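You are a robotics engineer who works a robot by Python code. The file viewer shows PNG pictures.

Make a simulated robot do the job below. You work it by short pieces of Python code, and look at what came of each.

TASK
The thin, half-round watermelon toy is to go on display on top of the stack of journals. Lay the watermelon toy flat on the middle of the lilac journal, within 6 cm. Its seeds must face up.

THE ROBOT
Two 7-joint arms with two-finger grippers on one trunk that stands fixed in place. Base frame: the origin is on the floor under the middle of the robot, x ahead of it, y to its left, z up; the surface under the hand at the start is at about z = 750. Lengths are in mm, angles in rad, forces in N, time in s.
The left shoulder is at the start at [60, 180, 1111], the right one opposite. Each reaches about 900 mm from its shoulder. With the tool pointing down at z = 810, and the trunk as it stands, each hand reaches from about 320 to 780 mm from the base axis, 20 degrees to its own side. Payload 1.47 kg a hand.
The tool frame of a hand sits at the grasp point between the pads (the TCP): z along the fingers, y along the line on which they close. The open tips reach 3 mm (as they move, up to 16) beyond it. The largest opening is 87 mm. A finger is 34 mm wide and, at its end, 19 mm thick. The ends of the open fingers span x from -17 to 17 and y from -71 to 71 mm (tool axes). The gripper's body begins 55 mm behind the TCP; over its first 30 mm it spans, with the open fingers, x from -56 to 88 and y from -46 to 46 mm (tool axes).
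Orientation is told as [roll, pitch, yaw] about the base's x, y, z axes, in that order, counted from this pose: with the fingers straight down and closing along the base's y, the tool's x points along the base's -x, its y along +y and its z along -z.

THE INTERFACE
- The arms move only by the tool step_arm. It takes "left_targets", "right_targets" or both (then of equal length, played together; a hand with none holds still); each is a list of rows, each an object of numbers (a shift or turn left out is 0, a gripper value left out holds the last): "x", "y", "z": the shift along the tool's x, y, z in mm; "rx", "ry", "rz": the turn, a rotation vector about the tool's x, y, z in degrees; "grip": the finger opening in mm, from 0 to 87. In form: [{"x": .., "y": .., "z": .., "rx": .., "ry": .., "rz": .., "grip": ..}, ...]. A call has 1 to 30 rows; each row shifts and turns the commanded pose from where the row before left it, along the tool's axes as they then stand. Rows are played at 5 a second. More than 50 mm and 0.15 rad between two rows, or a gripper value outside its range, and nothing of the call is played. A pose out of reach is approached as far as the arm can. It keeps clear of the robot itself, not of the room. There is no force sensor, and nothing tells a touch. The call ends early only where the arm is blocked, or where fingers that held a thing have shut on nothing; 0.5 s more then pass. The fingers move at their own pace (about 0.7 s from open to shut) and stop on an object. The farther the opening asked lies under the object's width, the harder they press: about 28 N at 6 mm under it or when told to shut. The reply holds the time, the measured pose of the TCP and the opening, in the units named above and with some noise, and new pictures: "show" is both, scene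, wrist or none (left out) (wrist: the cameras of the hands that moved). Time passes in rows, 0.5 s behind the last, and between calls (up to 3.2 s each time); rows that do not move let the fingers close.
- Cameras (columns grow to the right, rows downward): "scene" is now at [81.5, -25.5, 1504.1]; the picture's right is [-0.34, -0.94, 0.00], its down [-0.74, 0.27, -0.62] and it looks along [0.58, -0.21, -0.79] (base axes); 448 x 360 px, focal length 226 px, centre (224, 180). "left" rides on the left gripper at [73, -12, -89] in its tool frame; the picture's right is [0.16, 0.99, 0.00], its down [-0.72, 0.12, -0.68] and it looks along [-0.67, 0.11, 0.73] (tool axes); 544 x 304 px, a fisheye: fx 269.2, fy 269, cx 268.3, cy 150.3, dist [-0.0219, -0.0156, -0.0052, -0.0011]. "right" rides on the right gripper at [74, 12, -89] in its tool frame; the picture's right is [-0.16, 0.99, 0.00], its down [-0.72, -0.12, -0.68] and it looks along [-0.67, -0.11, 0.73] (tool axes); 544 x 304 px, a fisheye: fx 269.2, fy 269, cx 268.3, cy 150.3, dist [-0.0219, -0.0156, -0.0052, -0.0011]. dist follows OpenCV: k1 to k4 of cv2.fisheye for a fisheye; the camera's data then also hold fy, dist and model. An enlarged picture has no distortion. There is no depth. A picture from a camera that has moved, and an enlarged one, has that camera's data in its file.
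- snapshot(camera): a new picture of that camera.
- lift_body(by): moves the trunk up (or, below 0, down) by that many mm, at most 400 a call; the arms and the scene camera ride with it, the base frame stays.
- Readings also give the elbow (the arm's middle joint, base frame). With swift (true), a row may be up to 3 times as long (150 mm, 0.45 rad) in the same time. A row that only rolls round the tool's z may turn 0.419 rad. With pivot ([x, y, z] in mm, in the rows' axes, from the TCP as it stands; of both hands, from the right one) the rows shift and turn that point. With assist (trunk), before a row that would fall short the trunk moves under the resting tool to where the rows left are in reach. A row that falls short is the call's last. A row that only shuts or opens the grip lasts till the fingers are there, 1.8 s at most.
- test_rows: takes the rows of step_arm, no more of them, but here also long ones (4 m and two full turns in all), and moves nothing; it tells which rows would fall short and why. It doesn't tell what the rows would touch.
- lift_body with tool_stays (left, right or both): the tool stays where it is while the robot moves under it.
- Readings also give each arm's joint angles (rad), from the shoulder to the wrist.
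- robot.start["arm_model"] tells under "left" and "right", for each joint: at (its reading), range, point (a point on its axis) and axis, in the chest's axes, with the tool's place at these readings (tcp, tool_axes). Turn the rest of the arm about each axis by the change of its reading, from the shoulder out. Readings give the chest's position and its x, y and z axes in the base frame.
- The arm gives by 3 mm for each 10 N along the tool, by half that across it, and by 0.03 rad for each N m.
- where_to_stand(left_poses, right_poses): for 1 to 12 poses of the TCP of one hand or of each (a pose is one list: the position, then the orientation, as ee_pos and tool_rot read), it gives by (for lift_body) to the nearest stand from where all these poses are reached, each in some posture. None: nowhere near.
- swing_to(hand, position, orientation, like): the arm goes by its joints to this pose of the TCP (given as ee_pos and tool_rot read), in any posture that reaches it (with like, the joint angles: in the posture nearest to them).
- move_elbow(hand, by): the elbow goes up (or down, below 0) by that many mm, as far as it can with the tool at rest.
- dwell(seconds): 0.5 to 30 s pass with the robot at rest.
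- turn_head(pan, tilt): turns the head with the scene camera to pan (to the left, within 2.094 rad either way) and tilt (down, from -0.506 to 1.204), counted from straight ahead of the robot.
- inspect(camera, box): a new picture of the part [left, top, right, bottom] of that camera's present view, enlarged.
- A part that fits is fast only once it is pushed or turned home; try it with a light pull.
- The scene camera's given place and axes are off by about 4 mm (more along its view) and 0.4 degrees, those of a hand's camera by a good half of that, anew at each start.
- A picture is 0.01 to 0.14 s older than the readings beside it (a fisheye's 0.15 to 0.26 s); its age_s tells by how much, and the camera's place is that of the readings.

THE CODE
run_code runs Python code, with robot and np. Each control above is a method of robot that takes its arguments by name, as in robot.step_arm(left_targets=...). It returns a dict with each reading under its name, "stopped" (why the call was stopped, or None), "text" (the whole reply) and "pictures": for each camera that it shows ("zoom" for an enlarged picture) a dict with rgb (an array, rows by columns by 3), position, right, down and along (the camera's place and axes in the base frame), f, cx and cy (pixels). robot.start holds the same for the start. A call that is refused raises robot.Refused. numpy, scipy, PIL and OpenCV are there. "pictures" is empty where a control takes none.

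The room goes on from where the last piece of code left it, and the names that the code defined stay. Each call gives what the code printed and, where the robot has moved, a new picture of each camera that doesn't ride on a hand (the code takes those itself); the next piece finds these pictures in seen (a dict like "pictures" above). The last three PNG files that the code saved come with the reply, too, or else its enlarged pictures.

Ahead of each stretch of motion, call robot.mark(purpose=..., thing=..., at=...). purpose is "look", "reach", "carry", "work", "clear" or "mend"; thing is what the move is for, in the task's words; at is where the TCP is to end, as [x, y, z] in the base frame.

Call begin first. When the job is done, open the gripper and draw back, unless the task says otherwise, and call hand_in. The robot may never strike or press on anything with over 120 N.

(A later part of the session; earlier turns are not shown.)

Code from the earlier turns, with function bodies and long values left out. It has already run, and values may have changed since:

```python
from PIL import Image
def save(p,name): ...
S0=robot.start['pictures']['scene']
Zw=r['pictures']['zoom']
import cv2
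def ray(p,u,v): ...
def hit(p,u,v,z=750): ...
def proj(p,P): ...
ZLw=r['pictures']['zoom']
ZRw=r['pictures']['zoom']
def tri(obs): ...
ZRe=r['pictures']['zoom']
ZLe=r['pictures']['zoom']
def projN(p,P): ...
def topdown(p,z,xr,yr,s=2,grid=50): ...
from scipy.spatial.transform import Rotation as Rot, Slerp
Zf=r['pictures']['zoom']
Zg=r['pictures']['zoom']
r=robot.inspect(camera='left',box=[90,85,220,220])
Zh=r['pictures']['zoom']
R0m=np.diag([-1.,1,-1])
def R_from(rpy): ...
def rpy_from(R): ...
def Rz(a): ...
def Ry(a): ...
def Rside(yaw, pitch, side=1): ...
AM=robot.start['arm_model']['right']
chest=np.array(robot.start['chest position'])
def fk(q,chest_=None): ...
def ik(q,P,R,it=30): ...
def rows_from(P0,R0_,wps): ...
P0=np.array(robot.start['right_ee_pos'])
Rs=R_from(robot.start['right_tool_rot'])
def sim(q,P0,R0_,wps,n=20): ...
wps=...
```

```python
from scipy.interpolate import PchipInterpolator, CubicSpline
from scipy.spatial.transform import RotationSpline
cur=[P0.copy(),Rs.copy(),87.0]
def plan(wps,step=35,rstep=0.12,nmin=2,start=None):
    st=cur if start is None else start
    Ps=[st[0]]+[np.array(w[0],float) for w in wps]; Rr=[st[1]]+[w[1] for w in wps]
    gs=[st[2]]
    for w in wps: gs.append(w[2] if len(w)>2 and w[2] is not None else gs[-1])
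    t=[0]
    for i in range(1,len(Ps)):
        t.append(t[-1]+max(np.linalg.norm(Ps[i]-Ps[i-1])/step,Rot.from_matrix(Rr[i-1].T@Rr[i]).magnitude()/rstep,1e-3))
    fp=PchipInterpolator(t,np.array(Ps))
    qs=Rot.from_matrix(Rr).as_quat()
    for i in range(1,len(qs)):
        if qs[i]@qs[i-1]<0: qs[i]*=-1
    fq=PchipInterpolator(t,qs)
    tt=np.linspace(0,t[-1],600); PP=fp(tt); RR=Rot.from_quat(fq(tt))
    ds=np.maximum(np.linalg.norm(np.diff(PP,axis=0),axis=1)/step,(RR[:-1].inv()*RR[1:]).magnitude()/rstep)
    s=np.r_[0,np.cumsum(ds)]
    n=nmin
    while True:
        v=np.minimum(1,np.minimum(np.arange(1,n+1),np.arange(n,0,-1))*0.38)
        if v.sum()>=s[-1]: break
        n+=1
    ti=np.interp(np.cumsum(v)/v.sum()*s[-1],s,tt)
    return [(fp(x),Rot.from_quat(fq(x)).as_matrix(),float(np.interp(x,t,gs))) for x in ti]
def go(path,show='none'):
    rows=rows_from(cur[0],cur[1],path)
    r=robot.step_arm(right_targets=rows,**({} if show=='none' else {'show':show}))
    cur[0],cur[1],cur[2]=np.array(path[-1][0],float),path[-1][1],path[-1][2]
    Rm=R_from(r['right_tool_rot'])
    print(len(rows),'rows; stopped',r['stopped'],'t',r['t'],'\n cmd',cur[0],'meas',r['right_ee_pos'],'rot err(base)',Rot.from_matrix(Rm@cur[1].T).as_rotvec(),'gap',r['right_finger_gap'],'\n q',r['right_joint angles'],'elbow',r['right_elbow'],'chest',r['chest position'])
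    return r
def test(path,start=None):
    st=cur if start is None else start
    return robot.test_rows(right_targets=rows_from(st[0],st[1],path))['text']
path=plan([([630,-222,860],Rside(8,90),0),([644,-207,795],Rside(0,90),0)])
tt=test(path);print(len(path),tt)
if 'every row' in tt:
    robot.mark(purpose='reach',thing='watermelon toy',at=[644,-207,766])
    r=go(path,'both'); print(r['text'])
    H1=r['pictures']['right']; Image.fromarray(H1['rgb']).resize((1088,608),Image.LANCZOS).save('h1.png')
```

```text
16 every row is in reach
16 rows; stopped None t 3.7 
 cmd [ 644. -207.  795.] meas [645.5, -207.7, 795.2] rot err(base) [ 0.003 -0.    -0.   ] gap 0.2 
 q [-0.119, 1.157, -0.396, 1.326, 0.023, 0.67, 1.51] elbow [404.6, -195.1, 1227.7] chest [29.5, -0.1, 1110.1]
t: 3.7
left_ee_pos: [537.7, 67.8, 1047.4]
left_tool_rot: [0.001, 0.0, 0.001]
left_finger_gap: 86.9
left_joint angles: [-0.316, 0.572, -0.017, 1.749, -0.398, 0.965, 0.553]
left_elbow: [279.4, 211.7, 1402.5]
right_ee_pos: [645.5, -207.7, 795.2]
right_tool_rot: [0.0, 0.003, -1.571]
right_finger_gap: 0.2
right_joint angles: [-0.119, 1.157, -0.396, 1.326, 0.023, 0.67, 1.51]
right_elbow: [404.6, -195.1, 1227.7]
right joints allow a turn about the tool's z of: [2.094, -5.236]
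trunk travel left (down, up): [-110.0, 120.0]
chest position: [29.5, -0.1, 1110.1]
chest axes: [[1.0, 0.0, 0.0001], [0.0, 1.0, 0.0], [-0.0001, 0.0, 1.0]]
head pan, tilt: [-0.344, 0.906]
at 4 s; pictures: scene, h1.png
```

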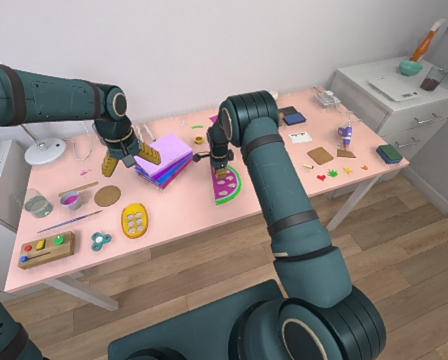

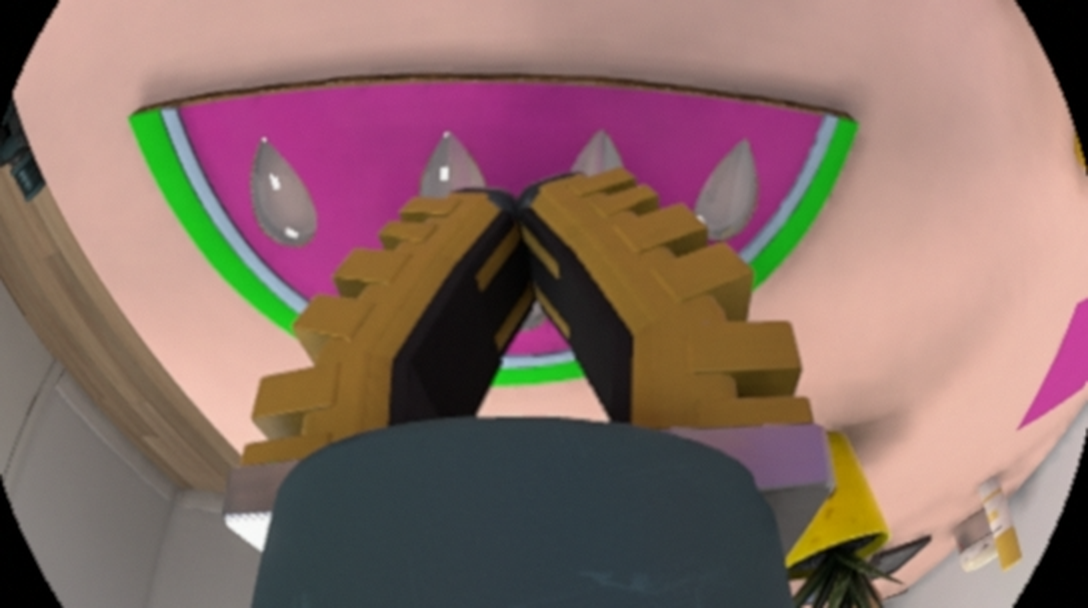

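```python
def zoom(cam,box,name=None):
    p=robot.inspect(camera=cam,box=box)['pictures']['zoom']
    if name: save(p,name)
    return p
Z1=zoom('right',[55,35,175,135]);Z2=zoom('right',[330,35,440,135]);Z3=zoom('right',[190,75,330,215])
Image.fromarray(np.hstack([Z1['rgb'],Z2['rgb']])).save('a.png')
Image.fromarray(Z3['rgb']).resize((1088,1088),Image.LANCZOS).save('b.png')
Lc=robot.snapshot(camera='left')['pictures']['left']
uv=proj(Lc,[645,-207,825]);print(uv)
Z4=zoom('left',[int(uv[0]-45),int(uv[1]-45),int(uv[0]+45),int(uv[1]+45)]);Image.fromarray(Z4['rgb']).resize((1088,1088),Image.LANCZOS).save('c.png')
```

```text
[79.887 78.495]
at 4 s; pictures: a.png, b.png, c.png
```

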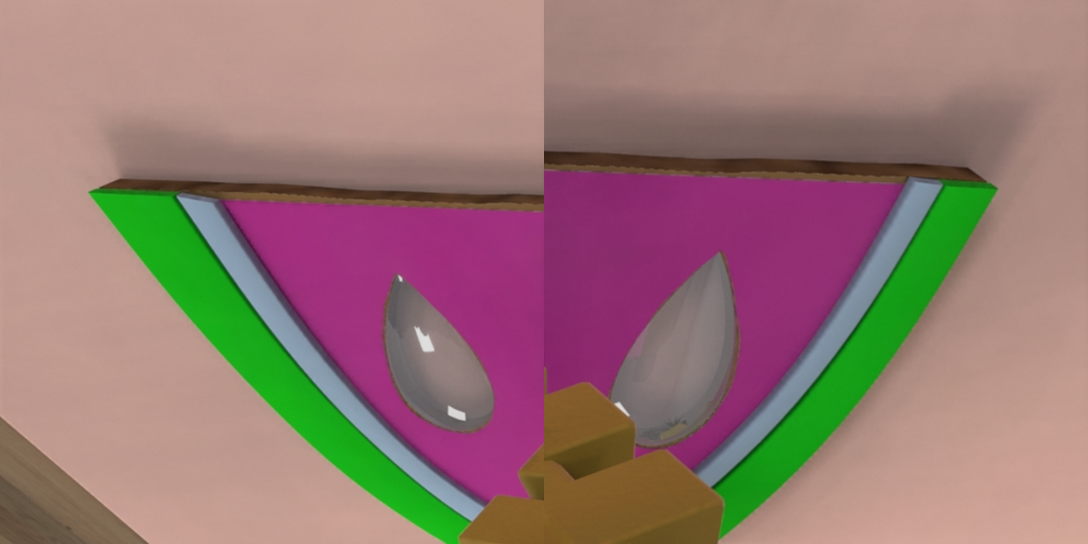

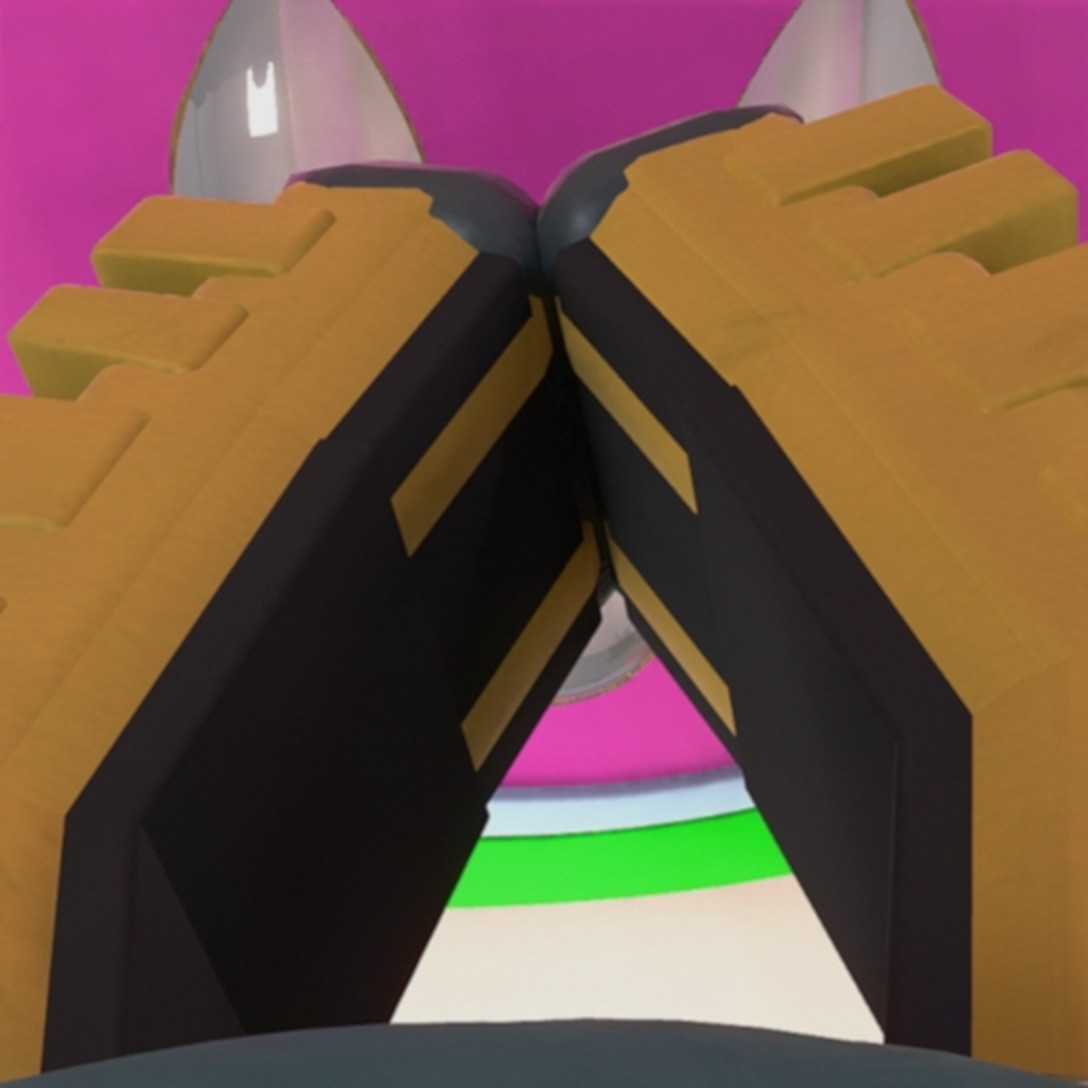

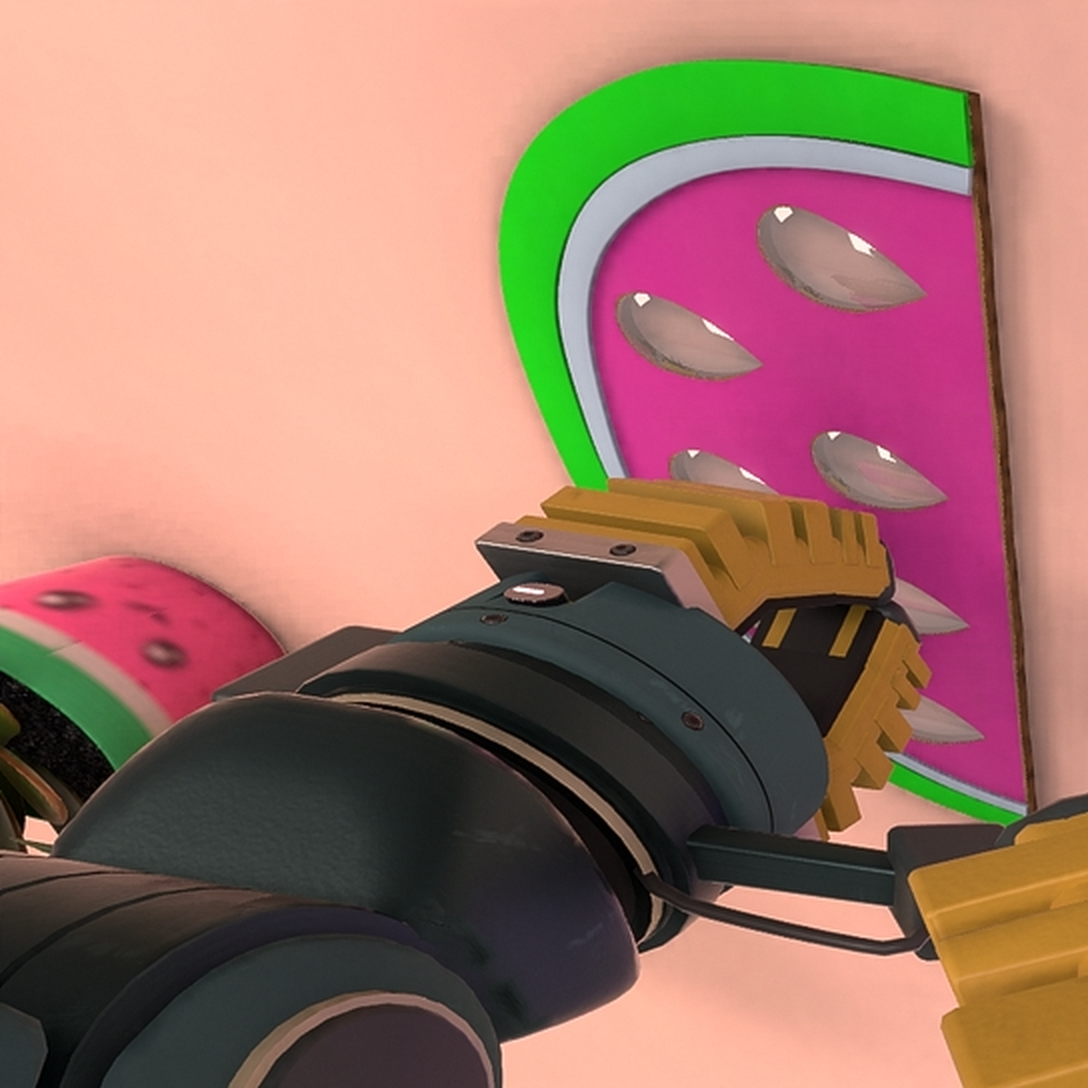

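```python
print('A top',tri([(Z1,89,191),(ZLw,412,118),(ZRw,432,71)]),tri([(Z1,89,191),(ZRw,432,71)]))
print('A bot',tri([(Z1,122,179),(ZLw,419.5,119),(ZRw,425,68.5)]),tri([(Z1,122,179),(ZRw,425,68.5)]))
print('seed tip',tri([(Z1,398,275),(ZLw,391,226),(ZRw,342,201)]),tri([(Z1,398,275),(ZRw,342,201)]))
print('seed last',tri([(Z2,721-544,250),(ZLw,421,456),(ZRw,245,465)]),tri([(Z2,721-544,250),(ZRw,245,465)]))
for z in (750,753,756):
    a=hit(Z1,89,191,z);b=hit(Z2,997-544,187,z);a2=hit(Zw,168.5,316,z);b2=hit(Zw,137,74,z)
    s1=hit(Z1,398,275,z);s2=hit(Z2,721-544,250,z)
    print(z,a,b,np.linalg.norm(a-b),np.linalg.norm(a2-b2),'seeds',np.linalg.norm(s1-s2),np.linalg.norm(hit(ZLw,391,226,z)-hit(ZLw,421,456,z)),np.linalg.norm(hit(ZRw,342,201,z)-hit(ZRw,245,465,z)))
for z in (744,747,750): print('edge',z,hit(Z1,0,417,z),hit(Z1,148,543,z),hit(ZRe,540,430,z),hit(ZLe,0,378,z))
Pm=np.array(r['right_ee_pos']);Rm=R_from(r['right_tool_rot'])
def tool_hit(p,u,v,x):
    o,d=ray(p,u,v);o=Rm.T@(o-Pm);d=Rm.T@d
    return o+d*(x-o[0])/d[0]
for uv in [(483,252),(590,238),(325,440),(735,387),(68,815),(970,715),(430,195),(630,170),(300,183),(775,115)]: print(uv,tool_hit(Z3,uv[0]/2,uv[1]/2,17))
P,e=tri([(Z3,540/2,215/2),(Z4,893/2,602/2)]);print(Rm.T@(P-Pm),e)
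```

```text
A top (array([ 526.22 , -150.708,  755.973]), [3.4, 4.1, 2.3]) (array([ 524.715, -152.99 ,  757.979]), [1.4, 1.4])
A bot (array([ 527.007, -150.666,  749.346]), [3.2, 4.0, 2.0]) (array([ 525.4  , -152.805,  751.132]), [1.0, 1.0])
seed tip (array([ 572.561, -174.857,  754.597]), [3.5, 4.6, 2.5]) (array([ 570.298, -177.082,  755.991]), [1.2, 1.2])
seed last (array([ 706.642, -199.287,  751.532]), [3.2, 3.2, 0.5]) (array([ 704.208, -200.654,  754.731]), [0.6, 0.6])
750 [ 515.403 -153.086  750.   ] [ 744.356 -199.228  750.   ] 233.5560778295982 221.5003757979951 seeds 142.06233959521504 133.92015689774027 137.01432903752195
753 [ 518.498 -152.63   753.   ] [ 742.385 -197.752  753.   ] 228.3889079661115 220.61919143598197 seeds 138.91936748027655 132.8787870929367 135.9841461124277
756 [ 521.593 -152.175  756.   ] [ 740.415 -196.276  756.   ] 223.22173810262484 219.73800707396896 seeds 135.77639536533832 131.83741728813314 134.95396318733356
edge 744 [ 438.274 -199.099  744.   ] [ 438.342 -247.029  744.   ] [ 450.656 -482.453  744.   ] [452.481 158.026 744.   ]
edge 747 [ 442.872 -197.688  747.   ] [ 442.939 -244.602  747.   ] [ 450.401 -481.548  747.   ] [452.559 157.241 747.   ]
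edge 750 [ 447.47  -196.277  750.   ] [ 447.536 -242.176  750.   ] [ 450.147 -480.643  750.   ] [452.637 156.455 750.   ]
(483, 252) [17.    -6.552  1.801]
(590, 238) [17.    -0.59   1.734]
(325, 440) [ 17.    -13.86  -13.251]
(735, 387) [ 17.      6.663 -13.205]
(68, 815) [ 17.    -22.349 -36.478]
(970, 715) [ 17.     14.926 -36.371]
(430, 195) [17.    -9.985  8.537]
(630, 170) [17.     1.674  8.199]
(300, 183) [ 17.    -18.106  11.954]
(775, 115) [17.   10.19 12.  ]
[22.526 -2.511  2.385] [3.5, 3.5]
at 4 s; pictures: none, as the robot has not moved
```

```python
Rd=Rside(0,90)
robot.mark(purpose='reach',thing='watermelon toy',at=[643,-205,768.5])
r=go([([643.5,-206,781],Rd,0),([643,-205,772],Rd,0),([643,-205,768.5],Rd,0)],'wrist')
H2=r['pictures']['right']; Image.fromarray(H2['rgb']).resize((1088,608),Image.LANCZOS).save('h2.png')
def meas(n=4):
    rs=[robot.snapshot(camera='right') for _ in range(n)]
    print(rs[0].keys())
    return rs
rs=meas(2)
print([x.get('right_ee_pos') for x in rs])
uv=proj(Lc,[645,-207,775])
Z4=zoom('left',[int(uv[0]-25),int(uv[1]-25),int(uv[0]+25),int(uv[1]+25)],'c.png')
uv=proj(S0,[645,-207,775])
Z5=zoom('scene',[int(uv[0]-30),int(uv[1]-25),int(uv[0]+30),int(uv[1]+25)],'d.png')
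```

```text
3 rows; stopped None t 4.8 
 cmd [ 643.  -205.   768.5] meas [644.2, -204.3, 771.0] rot err(base) [-0.    -0.005 -0.   ] gap 0.2 
 q [-0.105, 1.206, -0.393, 1.307, 0.028, 0.637, 1.51] elbow [408.2, -190.6, 1208.6] chest [29.3, -0.2, 1110.1]
dict_keys(['stopped', 'text', 'taken', 'pictures'])
[None, None]
at 5 s; pictures: scene, h2.png, c.png, d.png
```

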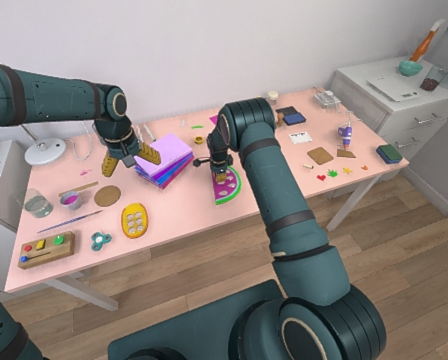

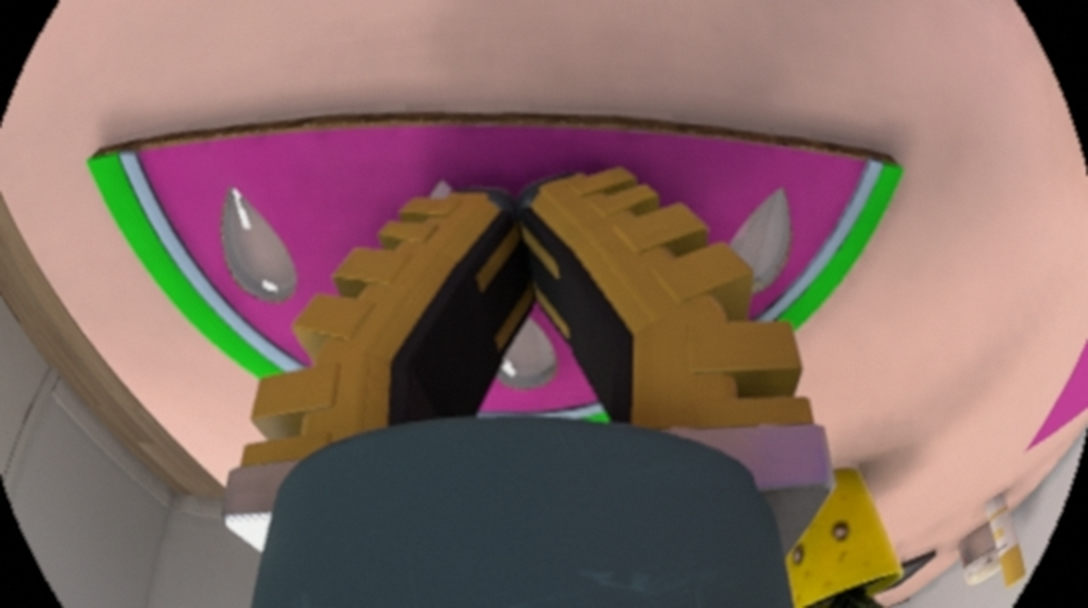

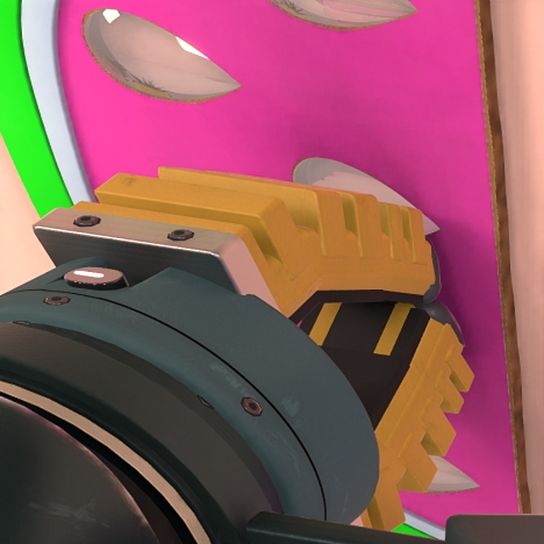

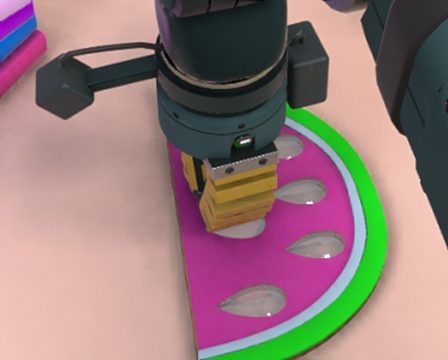

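```python
robot.mark(purpose='work',thing='watermelon toy',at=[513,-285,768.5])
r=go(plan([([591,-237,768.5],Rd,0)],step=14),'wrist')
H3=r['pictures']['right']; Image.fromarray(H3['rgb']).resize((1088,608),Image.LANCZOS).save('h3.png')
Z5=zoom('scene',[190,155,280,230],'d.png')
Image.fromarray(np.hstack([topdown(p,756.5,(420,780),(-370,-130),2,20) for p in (Z5,H3)])).save('t.png')
```

```text
7 rows; stopped None t 6.7 
 cmd [ 591.  -237.   768.5] meas [592.0, -236.7, 771.1] rot err(base) [ 0.001 -0.009  0.001] gap 0.2 
 q [-0.079, 1.1, -0.4, 1.545, 0.017, 0.485, 1.45] elbow [400.1, -214.8, 1241.5] chest [29.5, -0.1, 1110.1]
at 7 s; pictures: scene, h3.png, d.png, t.png
```

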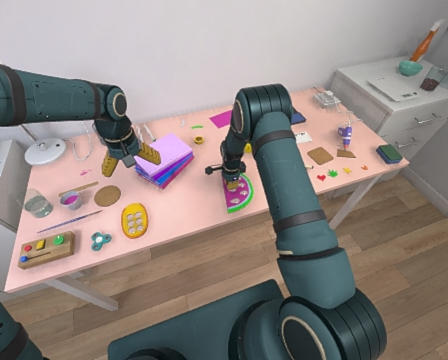

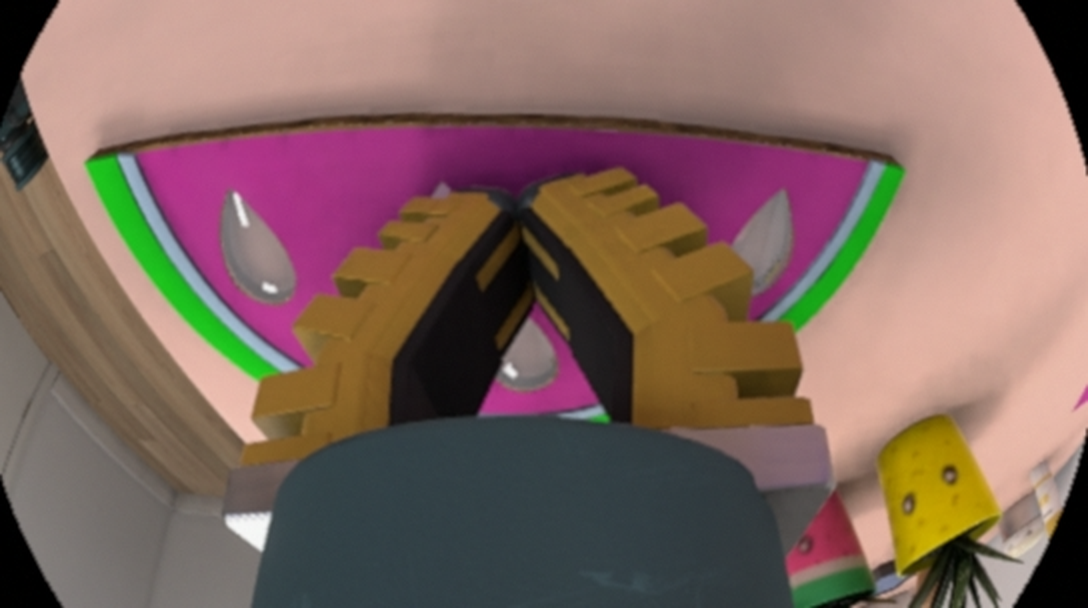

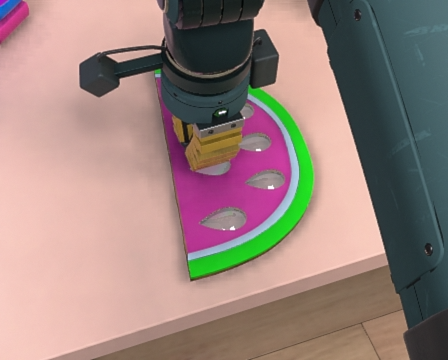

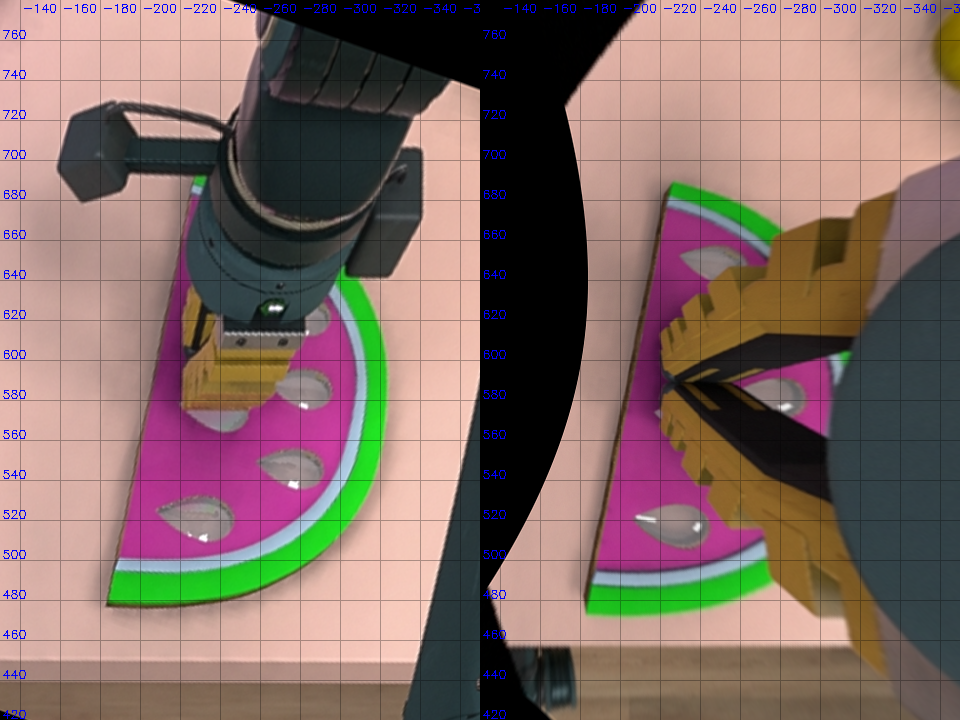

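```python
robot.mark(purpose='work',thing='watermelon toy',at=[510,-287,768.5])
r=go(plan([([510,-287,768.5],Rd,0)],step=17),'wrist')
H4=r['pictures']['right']; Image.fromarray(H4['rgb']).resize((1088,608),Image.LANCZOS).save('h4.png')
Z5=zoom('scene',[215,175,305,250],'d.png')
Image.fromarray(np.hstack([topdown(p,756.5,(360,660),(-420,-200),2.5,20) for p in (Z5,H4)])).save('t.png')
```

```text
8 rows; stopped None t 8.7 
 cmd [ 510.  -287.   768.5] meas [511.4, -285.9, 770.5] rot err(base) [ 0.001 -0.009  0.001] gap 0.2 
 q [0.005, 0.967, -0.41, 1.834, -0.01, 0.29, 1.346] elbow [378.6, -259.0, 1276.6] chest [29.4, -0.2, 1110.1]
at 9 s; pictures: scene, h4.png, d.png, t.png
```

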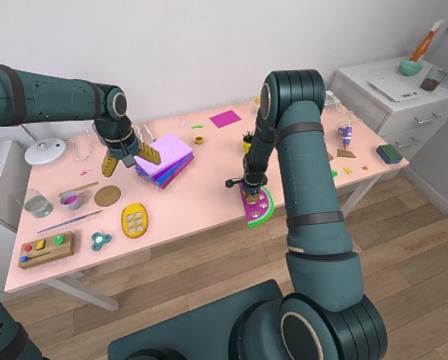

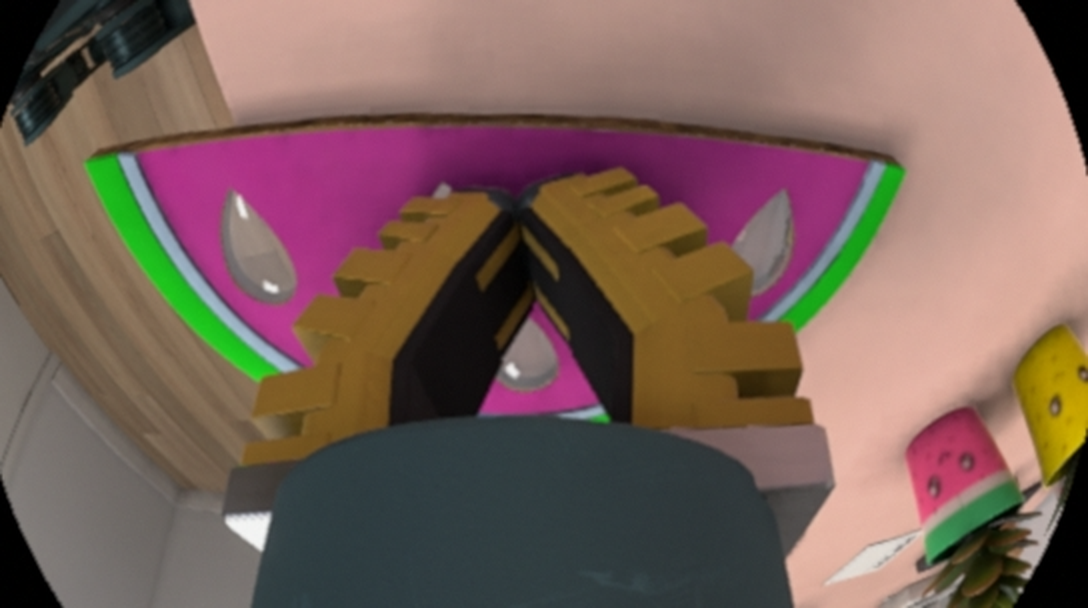

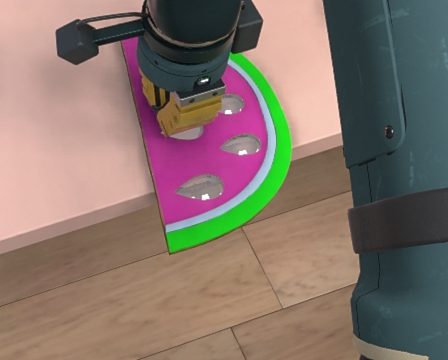

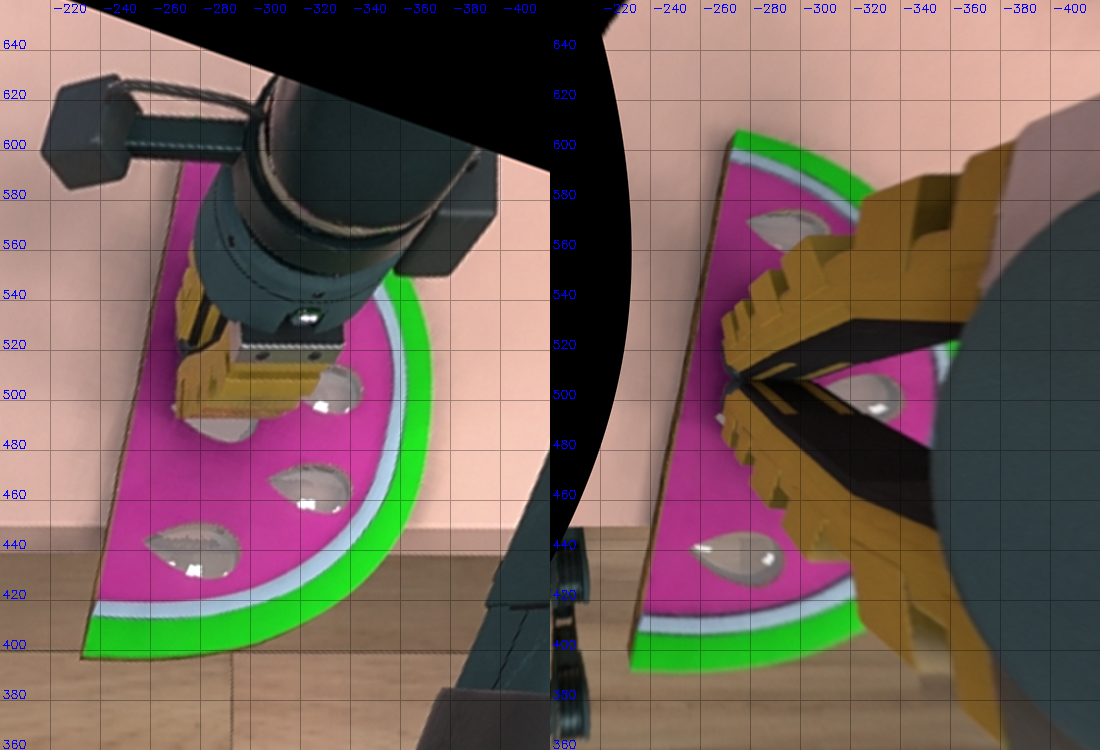

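```python
Rg=Rside(10,0); G=np.array([411,-298,753.5]); pre=G-48*Rg[:,2]
wps=[([509,-287,781],Rd,0),([490,-288,803],Rside(1,78),12),([430,-296,820],Rside(5,48),45),([375,-304,795],Rside(9,18),45),(pre,Rg,45)]
path=plan(wps,step=22,rstep=0.13)
pts=np.array([[0,-48,12],[0,-62,-25],[0,-55,-55],[0,-22,16],[0,22,16],[0,48,12]],float)
def clear(P,R):
    W=P+pts@R.T
    return np.hypot(np.maximum(394-W[:,0],0),np.maximum(W[:,2]-760,0)).min()
for p in path: print(p[0].round(),round(np.degrees(np.arcsin(-p[1][2,2]))),round(p[2]),round(clear(p[0],p[1])))
tt=test(path+[(G,Rg,45)]);print(tt)
```

```text
code16:8: RuntimeWarning: invalid value encountered in arcsin
  for p in path: print(p[0].round(),round(np.degrees(np.arcsin(-p[1][2,2]))),round(p[2]),round(clear(p[0],p[1])))
Traceback (most recent call last):
  File "code16", line 8, in <module>
    for p in path: print(p[0].round(),round(np.degrees(np.arcsin(-p[1][2,2]))),round(p[2]),round(clear(p[0],p[1])))
                                      ~~~~~^^^^^^^^^^^^^^^^^^^^^^^^^^^^^^^^^^^
ValueError: cannot convert float NaN to integer
at 9 s; pictures: none, as the robot has not moved
```

```python
for p in path: print(p[0].round(),round(np.degrees(np.arcsin(np.clip(-p[1][2,2],-1,1)))),round(p[2]),round(clear(p[0],p[1])))
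tt=test(path+[(G,Rg,45)]);print(tt)
```

```text
[ 510. -287.  777.] 90 0 1
[ 504. -287.  791.] 87 5 14
[ 493. -288.  801.] 80 10 21
[ 480. -289.  808.] 73 18 22
[ 466. -291.  813.] 66 26 23
[ 451. -293.  817.] 58 33 22
[ 437. -295.  820.] 51 41 20
[ 422. -297.  819.] 44 45 17
[ 407. -299.  816.] 37 45 12
[ 392. -301.  809.] 30 45 15
[ 380. -303.  801.] 23 45 16
[ 373. -304.  791.] 15 45 13
[ 367. -305.  776.] 8 45 14
[ 364. -306.  761.] 3 45 15
[ 364. -306.  753.] 0 45 15
every row is in reach
at 9 s; pictures: scene
```

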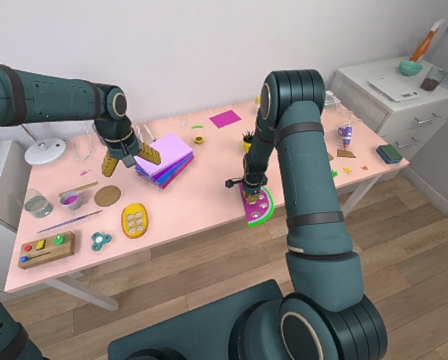

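```python
pre=G-53*Rg[:,2]
wps=[([510,-287,783],Rd,0),([490,-288,807],Rside(1,78),12),([426,-296,827],Rside(5,48),45),([368,-305,799],Rside(9,18),45),(pre,Rg,45)]
path=plan(wps,step=23,rstep=0.13)
path=[(p[0],p[1],0 if i<2 else 45) for i,p in enumerate(path)]
print([round(clear(p[0],p[1])) for p in path])
tt=test(path+[(G,Rg,45)]);print(tt)
if 'every row' in tt:
    robot.mark(purpose='reach',thing='watermelon toy',at=[float(v) for v in G])
    r=go(path,'wrist')
    H5=r['pictures']['right']; Image.fromarray(H5['rgb']).resize((1088,608),Image.LANCZOS).save('h5.png')
    Z5=zoom('scene',[220,175,320,275],'d.png')
    Z6=zoom('right',[190,20,330,200]);Image.fromarray(Z6['rgb']).resize((1088,1088),Image.LANCZOS).save('e.png')
```

```text
[1, 16, 24, 27, 28, 29, 27, 24, 20, 23, 24, 21, 20, 20, 19]
every row is in reach
15 rows; stopped None t 12.2 
 cmd [ 358.805 -307.203  753.5  ] meas [359.6, -306.8, 752.9] rot err(base) [ 0.004 -0.005 -0.004] gap 46.4 
 q [0.995, 1.346, -0.164, 2.126, -1.239, -1.778, 0.976] elbow [254.6, -481.6, 1046.6] chest [29.6, -0.2, 1109.9]
at 12 s; pictures: scene, h5.png, d.png, e.png
```

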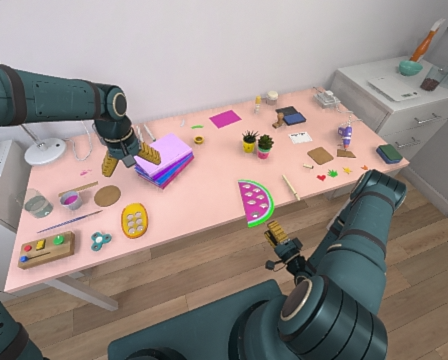

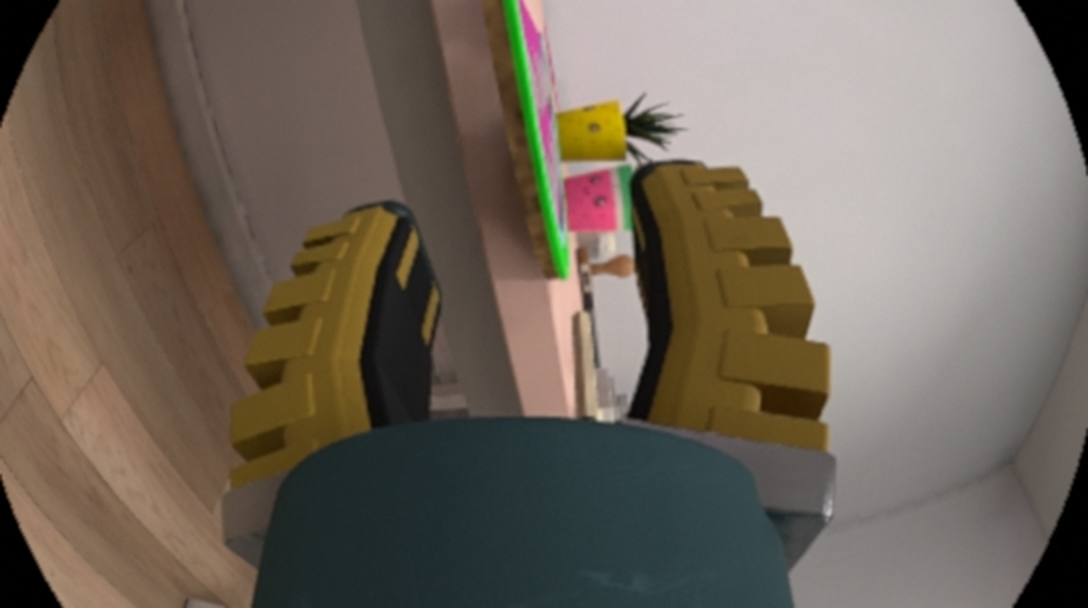

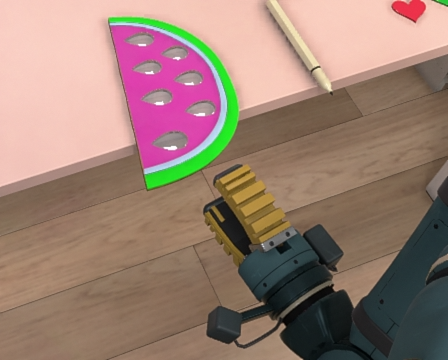

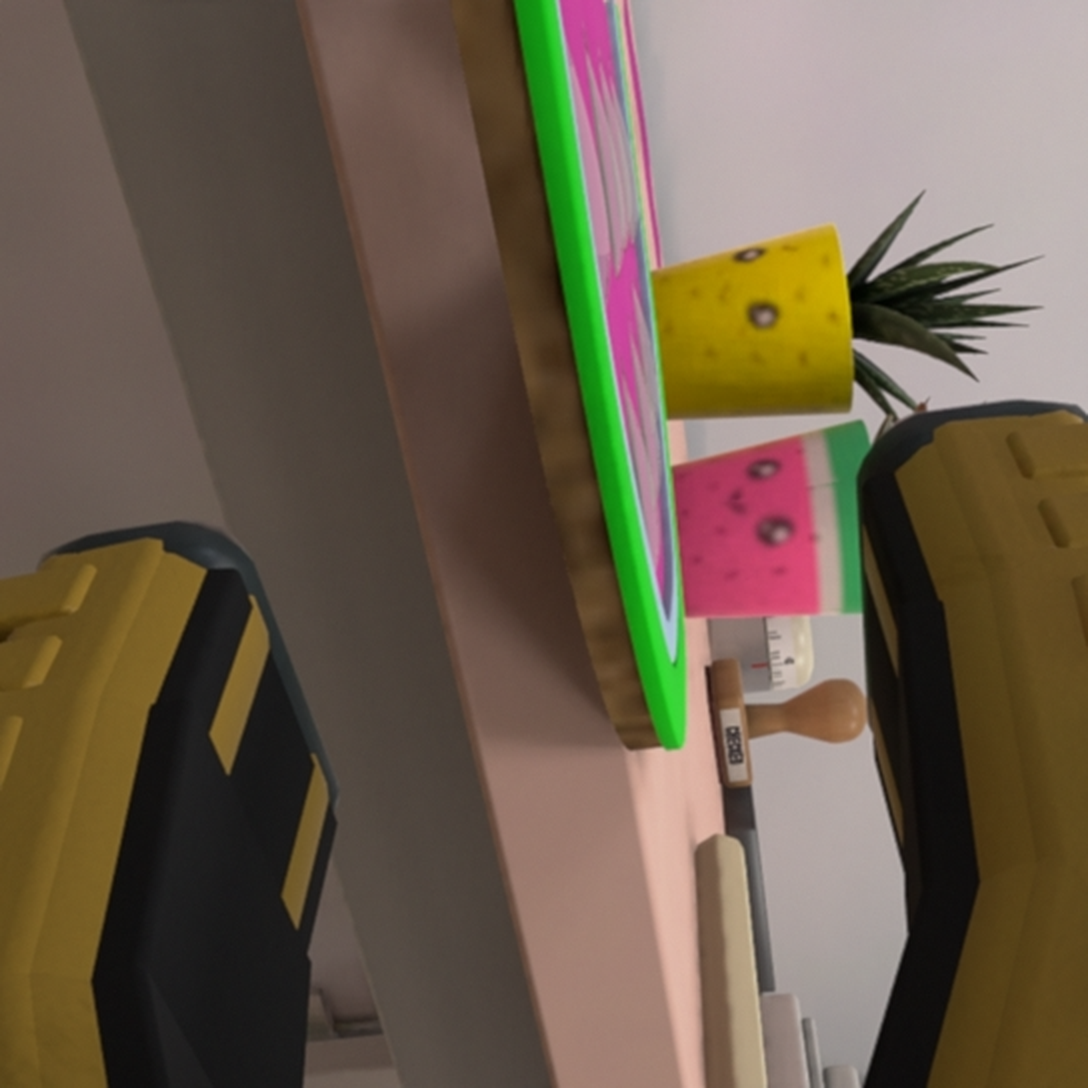

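```python
Pm=np.array(r['right_ee_pos']);Rm=R_from(r['right_tool_rot'])
for uv in [(207,568),(895,470),(150,708),(943,600),(93,980),(978,885)]: print(uv,tool_hit(Z6,uv[0]/2,uv[1]/2,17))
# outline of toy now
edge=lambda y: np.interp(-y,[233,260,280,300,320,340,360],[395,395,397,401,409,423,448])
for uv in [(455,5),(560,5),(510,330),(603,310),(565,560),(645,550)]:
    o,d=ray(Z6,uv[0]/2,uv[1]/2); ts=np.arange(80,260,0.5); W=o+ts[:,None]*d
    i=np.argmax(W[:,0]>edge(W[:,1])); print(uv,W[i])
for uv in [(672,1080),(555,1080),(298,5)]:
    o,d=ray(Z6,uv[0]/2,uv[1]/2); print('table',o+d*(451-o[0])/d[0])
Zt=zoom('scene',[228,172,290,234])
im=topdown(Zt,756.5,(340,640),(-420,-200),2.5,20);Image.fromarray(im).save('t.png')
def toy_outline(p,z):
    hsv=cv2.cvtColor(np.ascontiguousarray(p['rgb']),cv2.COLOR_RGB2HSV)
    m=((hsv[...,0]>50)&(hsv[...,0]<70)&(hsv[...,1]>150)&(hsv[...,2]>120)).astype(np.uint8)
    n,lab,st,_=cv2.connectedComponentsWithStats(m); k=1+np.argmax(st[1:,4])
    vv,uu=np.nonzero(lab==k); h=cv2.convexHull(np.c_[uu,vv].astype(np.int32))[:,0]
    W=np.array([hit(p,u,v,z)[:2] for u,v in h],np.float32); M=cv2.moments(W)
    return W,np.array([M['m10'],M['m01']])/M['m00'],cv2.minAreaRect(W)
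TW,TC,TB=toy_outline(Zt,756.5);print(TC,TB)
```

```text
(207, 568) [ 17.    -27.386   4.7  ]
(895, 470) [17.    24.245  5.269]
(150, 708) [ 17.    -27.964 -11.946]
(943, 600) [ 17.     24.906 -11.1  ]
(93, 980) [ 17.    -25.534 -36.123]
(978, 885) [ 17.     22.494 -36.015]
(455, 5) [ 395.353 -257.431  747.949]
(560, 5) [ 395.025 -258.745  756.454]
(510, 330) [ 398.09  -284.549  747.079]
(603, 310) [ 398.008 -284.039  755.948]
(565, 560) [ 405.503 -311.249  747.371]
(645, 550) [ 405.633 -311.429  756.011]
table [ 451.    -431.469  743.987]
table [ 451.    -428.663  723.369]
table [ 451.    -258.014  723.248]
[ 495.772 -305.116] ((493.7904357910156, -313.146484375), (118.35398864746094, 219.68771362304688), 78.43277740478516)
at 12 s; pictures: t.png
```

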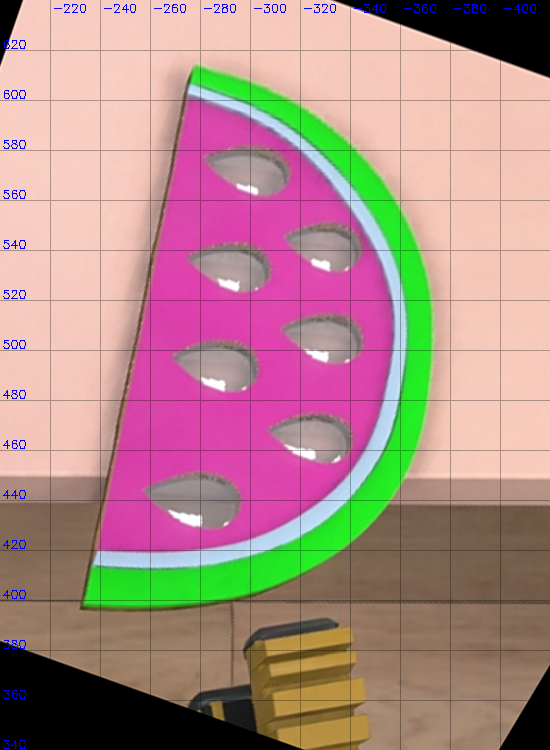

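```python
G=np.array([411.5,-298,754.5])
robot.mark(purpose='reach',thing='watermelon toy',at=[float(v) for v in G])
path=plan([(G,Rg,26)],step=18)+[(G,Rg,14),(G,Rg,0),(G,Rg,0)]
r=go(path,'wrist')
H6=r['pictures']['right']; Image.fromarray(H6['rgb']).resize((1088,608),Image.LANCZOS).save('h6.png')
Z5=zoom('scene',[220,172,310,262],'d.png')
Z6=zoom('right',[190,20,330,200]);Image.fromarray(Z6['rgb']).resize((1088,1088),Image.LANCZOS).save('e.png')
```

```text
8 rows; stopped None t 14.8 
 cmd [ 411.5 -298.   754.5] meas [411.9, -296.4, 753.4] rot err(base) [ 0.004 -0.007 -0.004] gap 0.4 
 q [0.96, 1.33, -0.052, 2.079, -1.148, -1.676, 1.005] elbow [267.4, -477.5, 1057.9] chest [30.9, -0.6, 1109.2]
at 15 s; pictures: scene, h6.png, d.png, e.png
```

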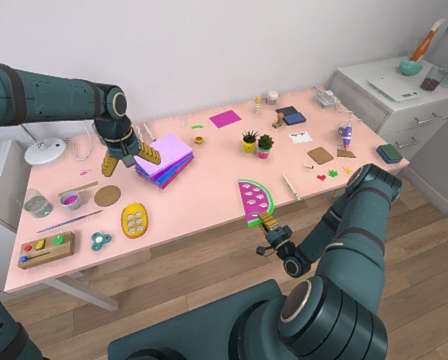

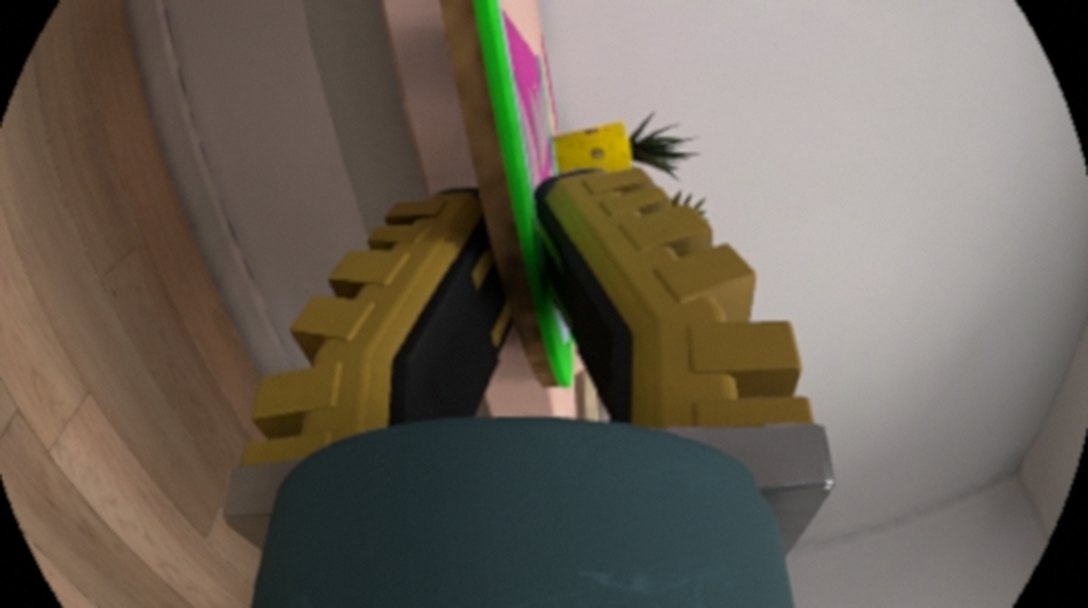

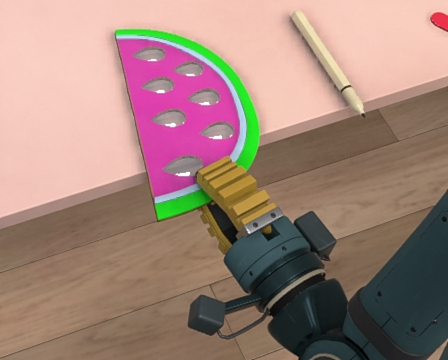

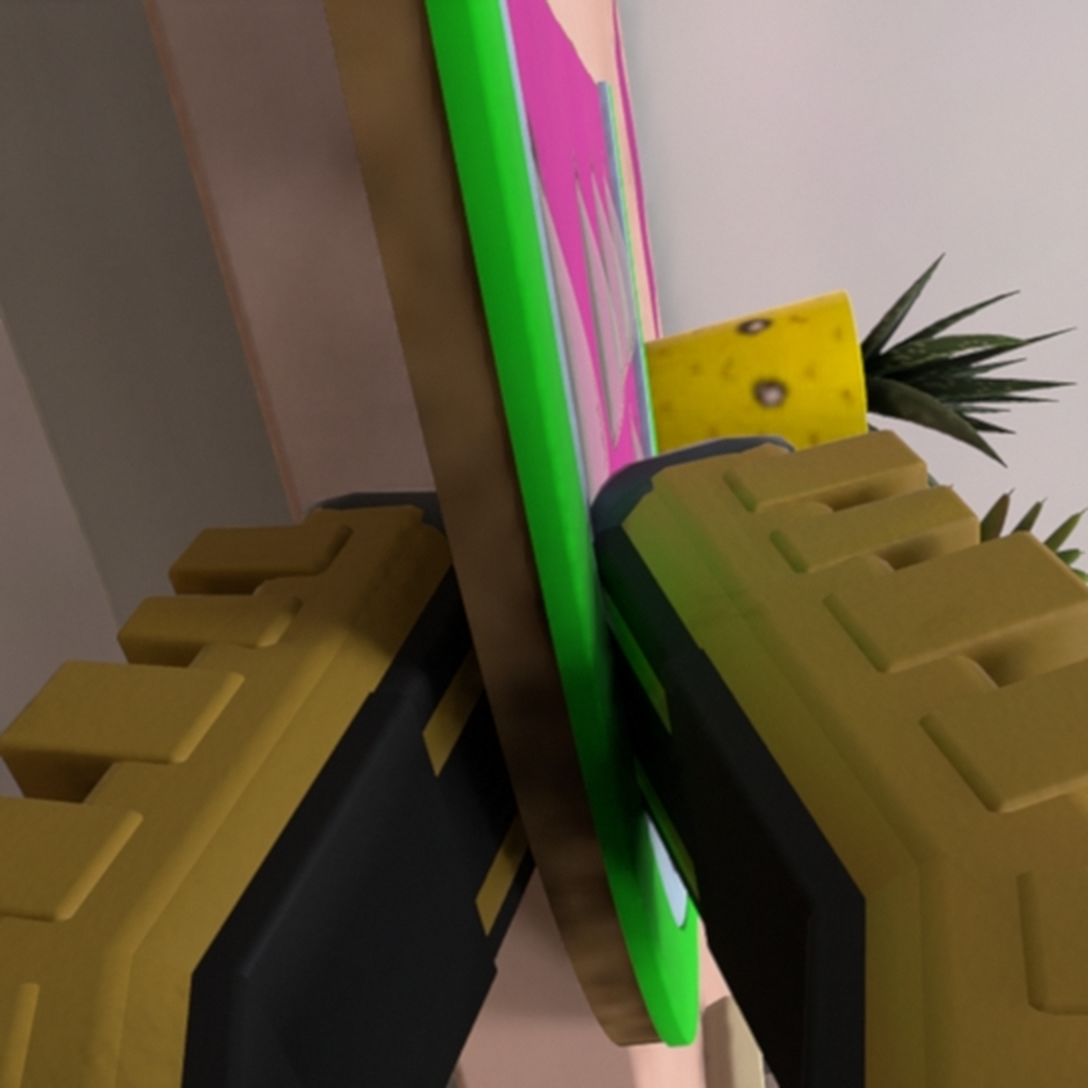

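```python
Pg=np.array(r['right_ee_pos']);Rgm=R_from(r['right_tool_rot']);Zg6=Z6;Zg5=Z5
robot.mark(purpose='carry',thing='watermelon toy',at=[717,-45,827])
r=go(plan([([416,-295,790],Rg,0)],step=15),'wrist')
H7=r['pictures']['right']; Image.fromarray(H7['rgb']).resize((1088,608),Image.LANCZOS).save('h7.png')
Z5=zoom('scene',[220,165,310,255],'d.png')
Z6=zoom('right',[190,20,330,200]);Image.fromarray(Z6['rgb']).resize((1088,1088),Image.LANCZOS).save('e.png')
```

```text
5 rows; stopped None t 16.1 
 cmd [ 416. -295.  790.] meas [415.7, -293.7, 789.8] rot err(base) [ 0.004 -0.007 -0.004] gap 0.4 
 q [0.944, 1.243, -0.033, 2.18, -1.127, -1.667, 0.988] elbow [268.1, -480.3, 1087.0] chest [30.9, -0.6, 1109.2]
at 16 s; pictures: scene, h7.png, d.png, e.png
```

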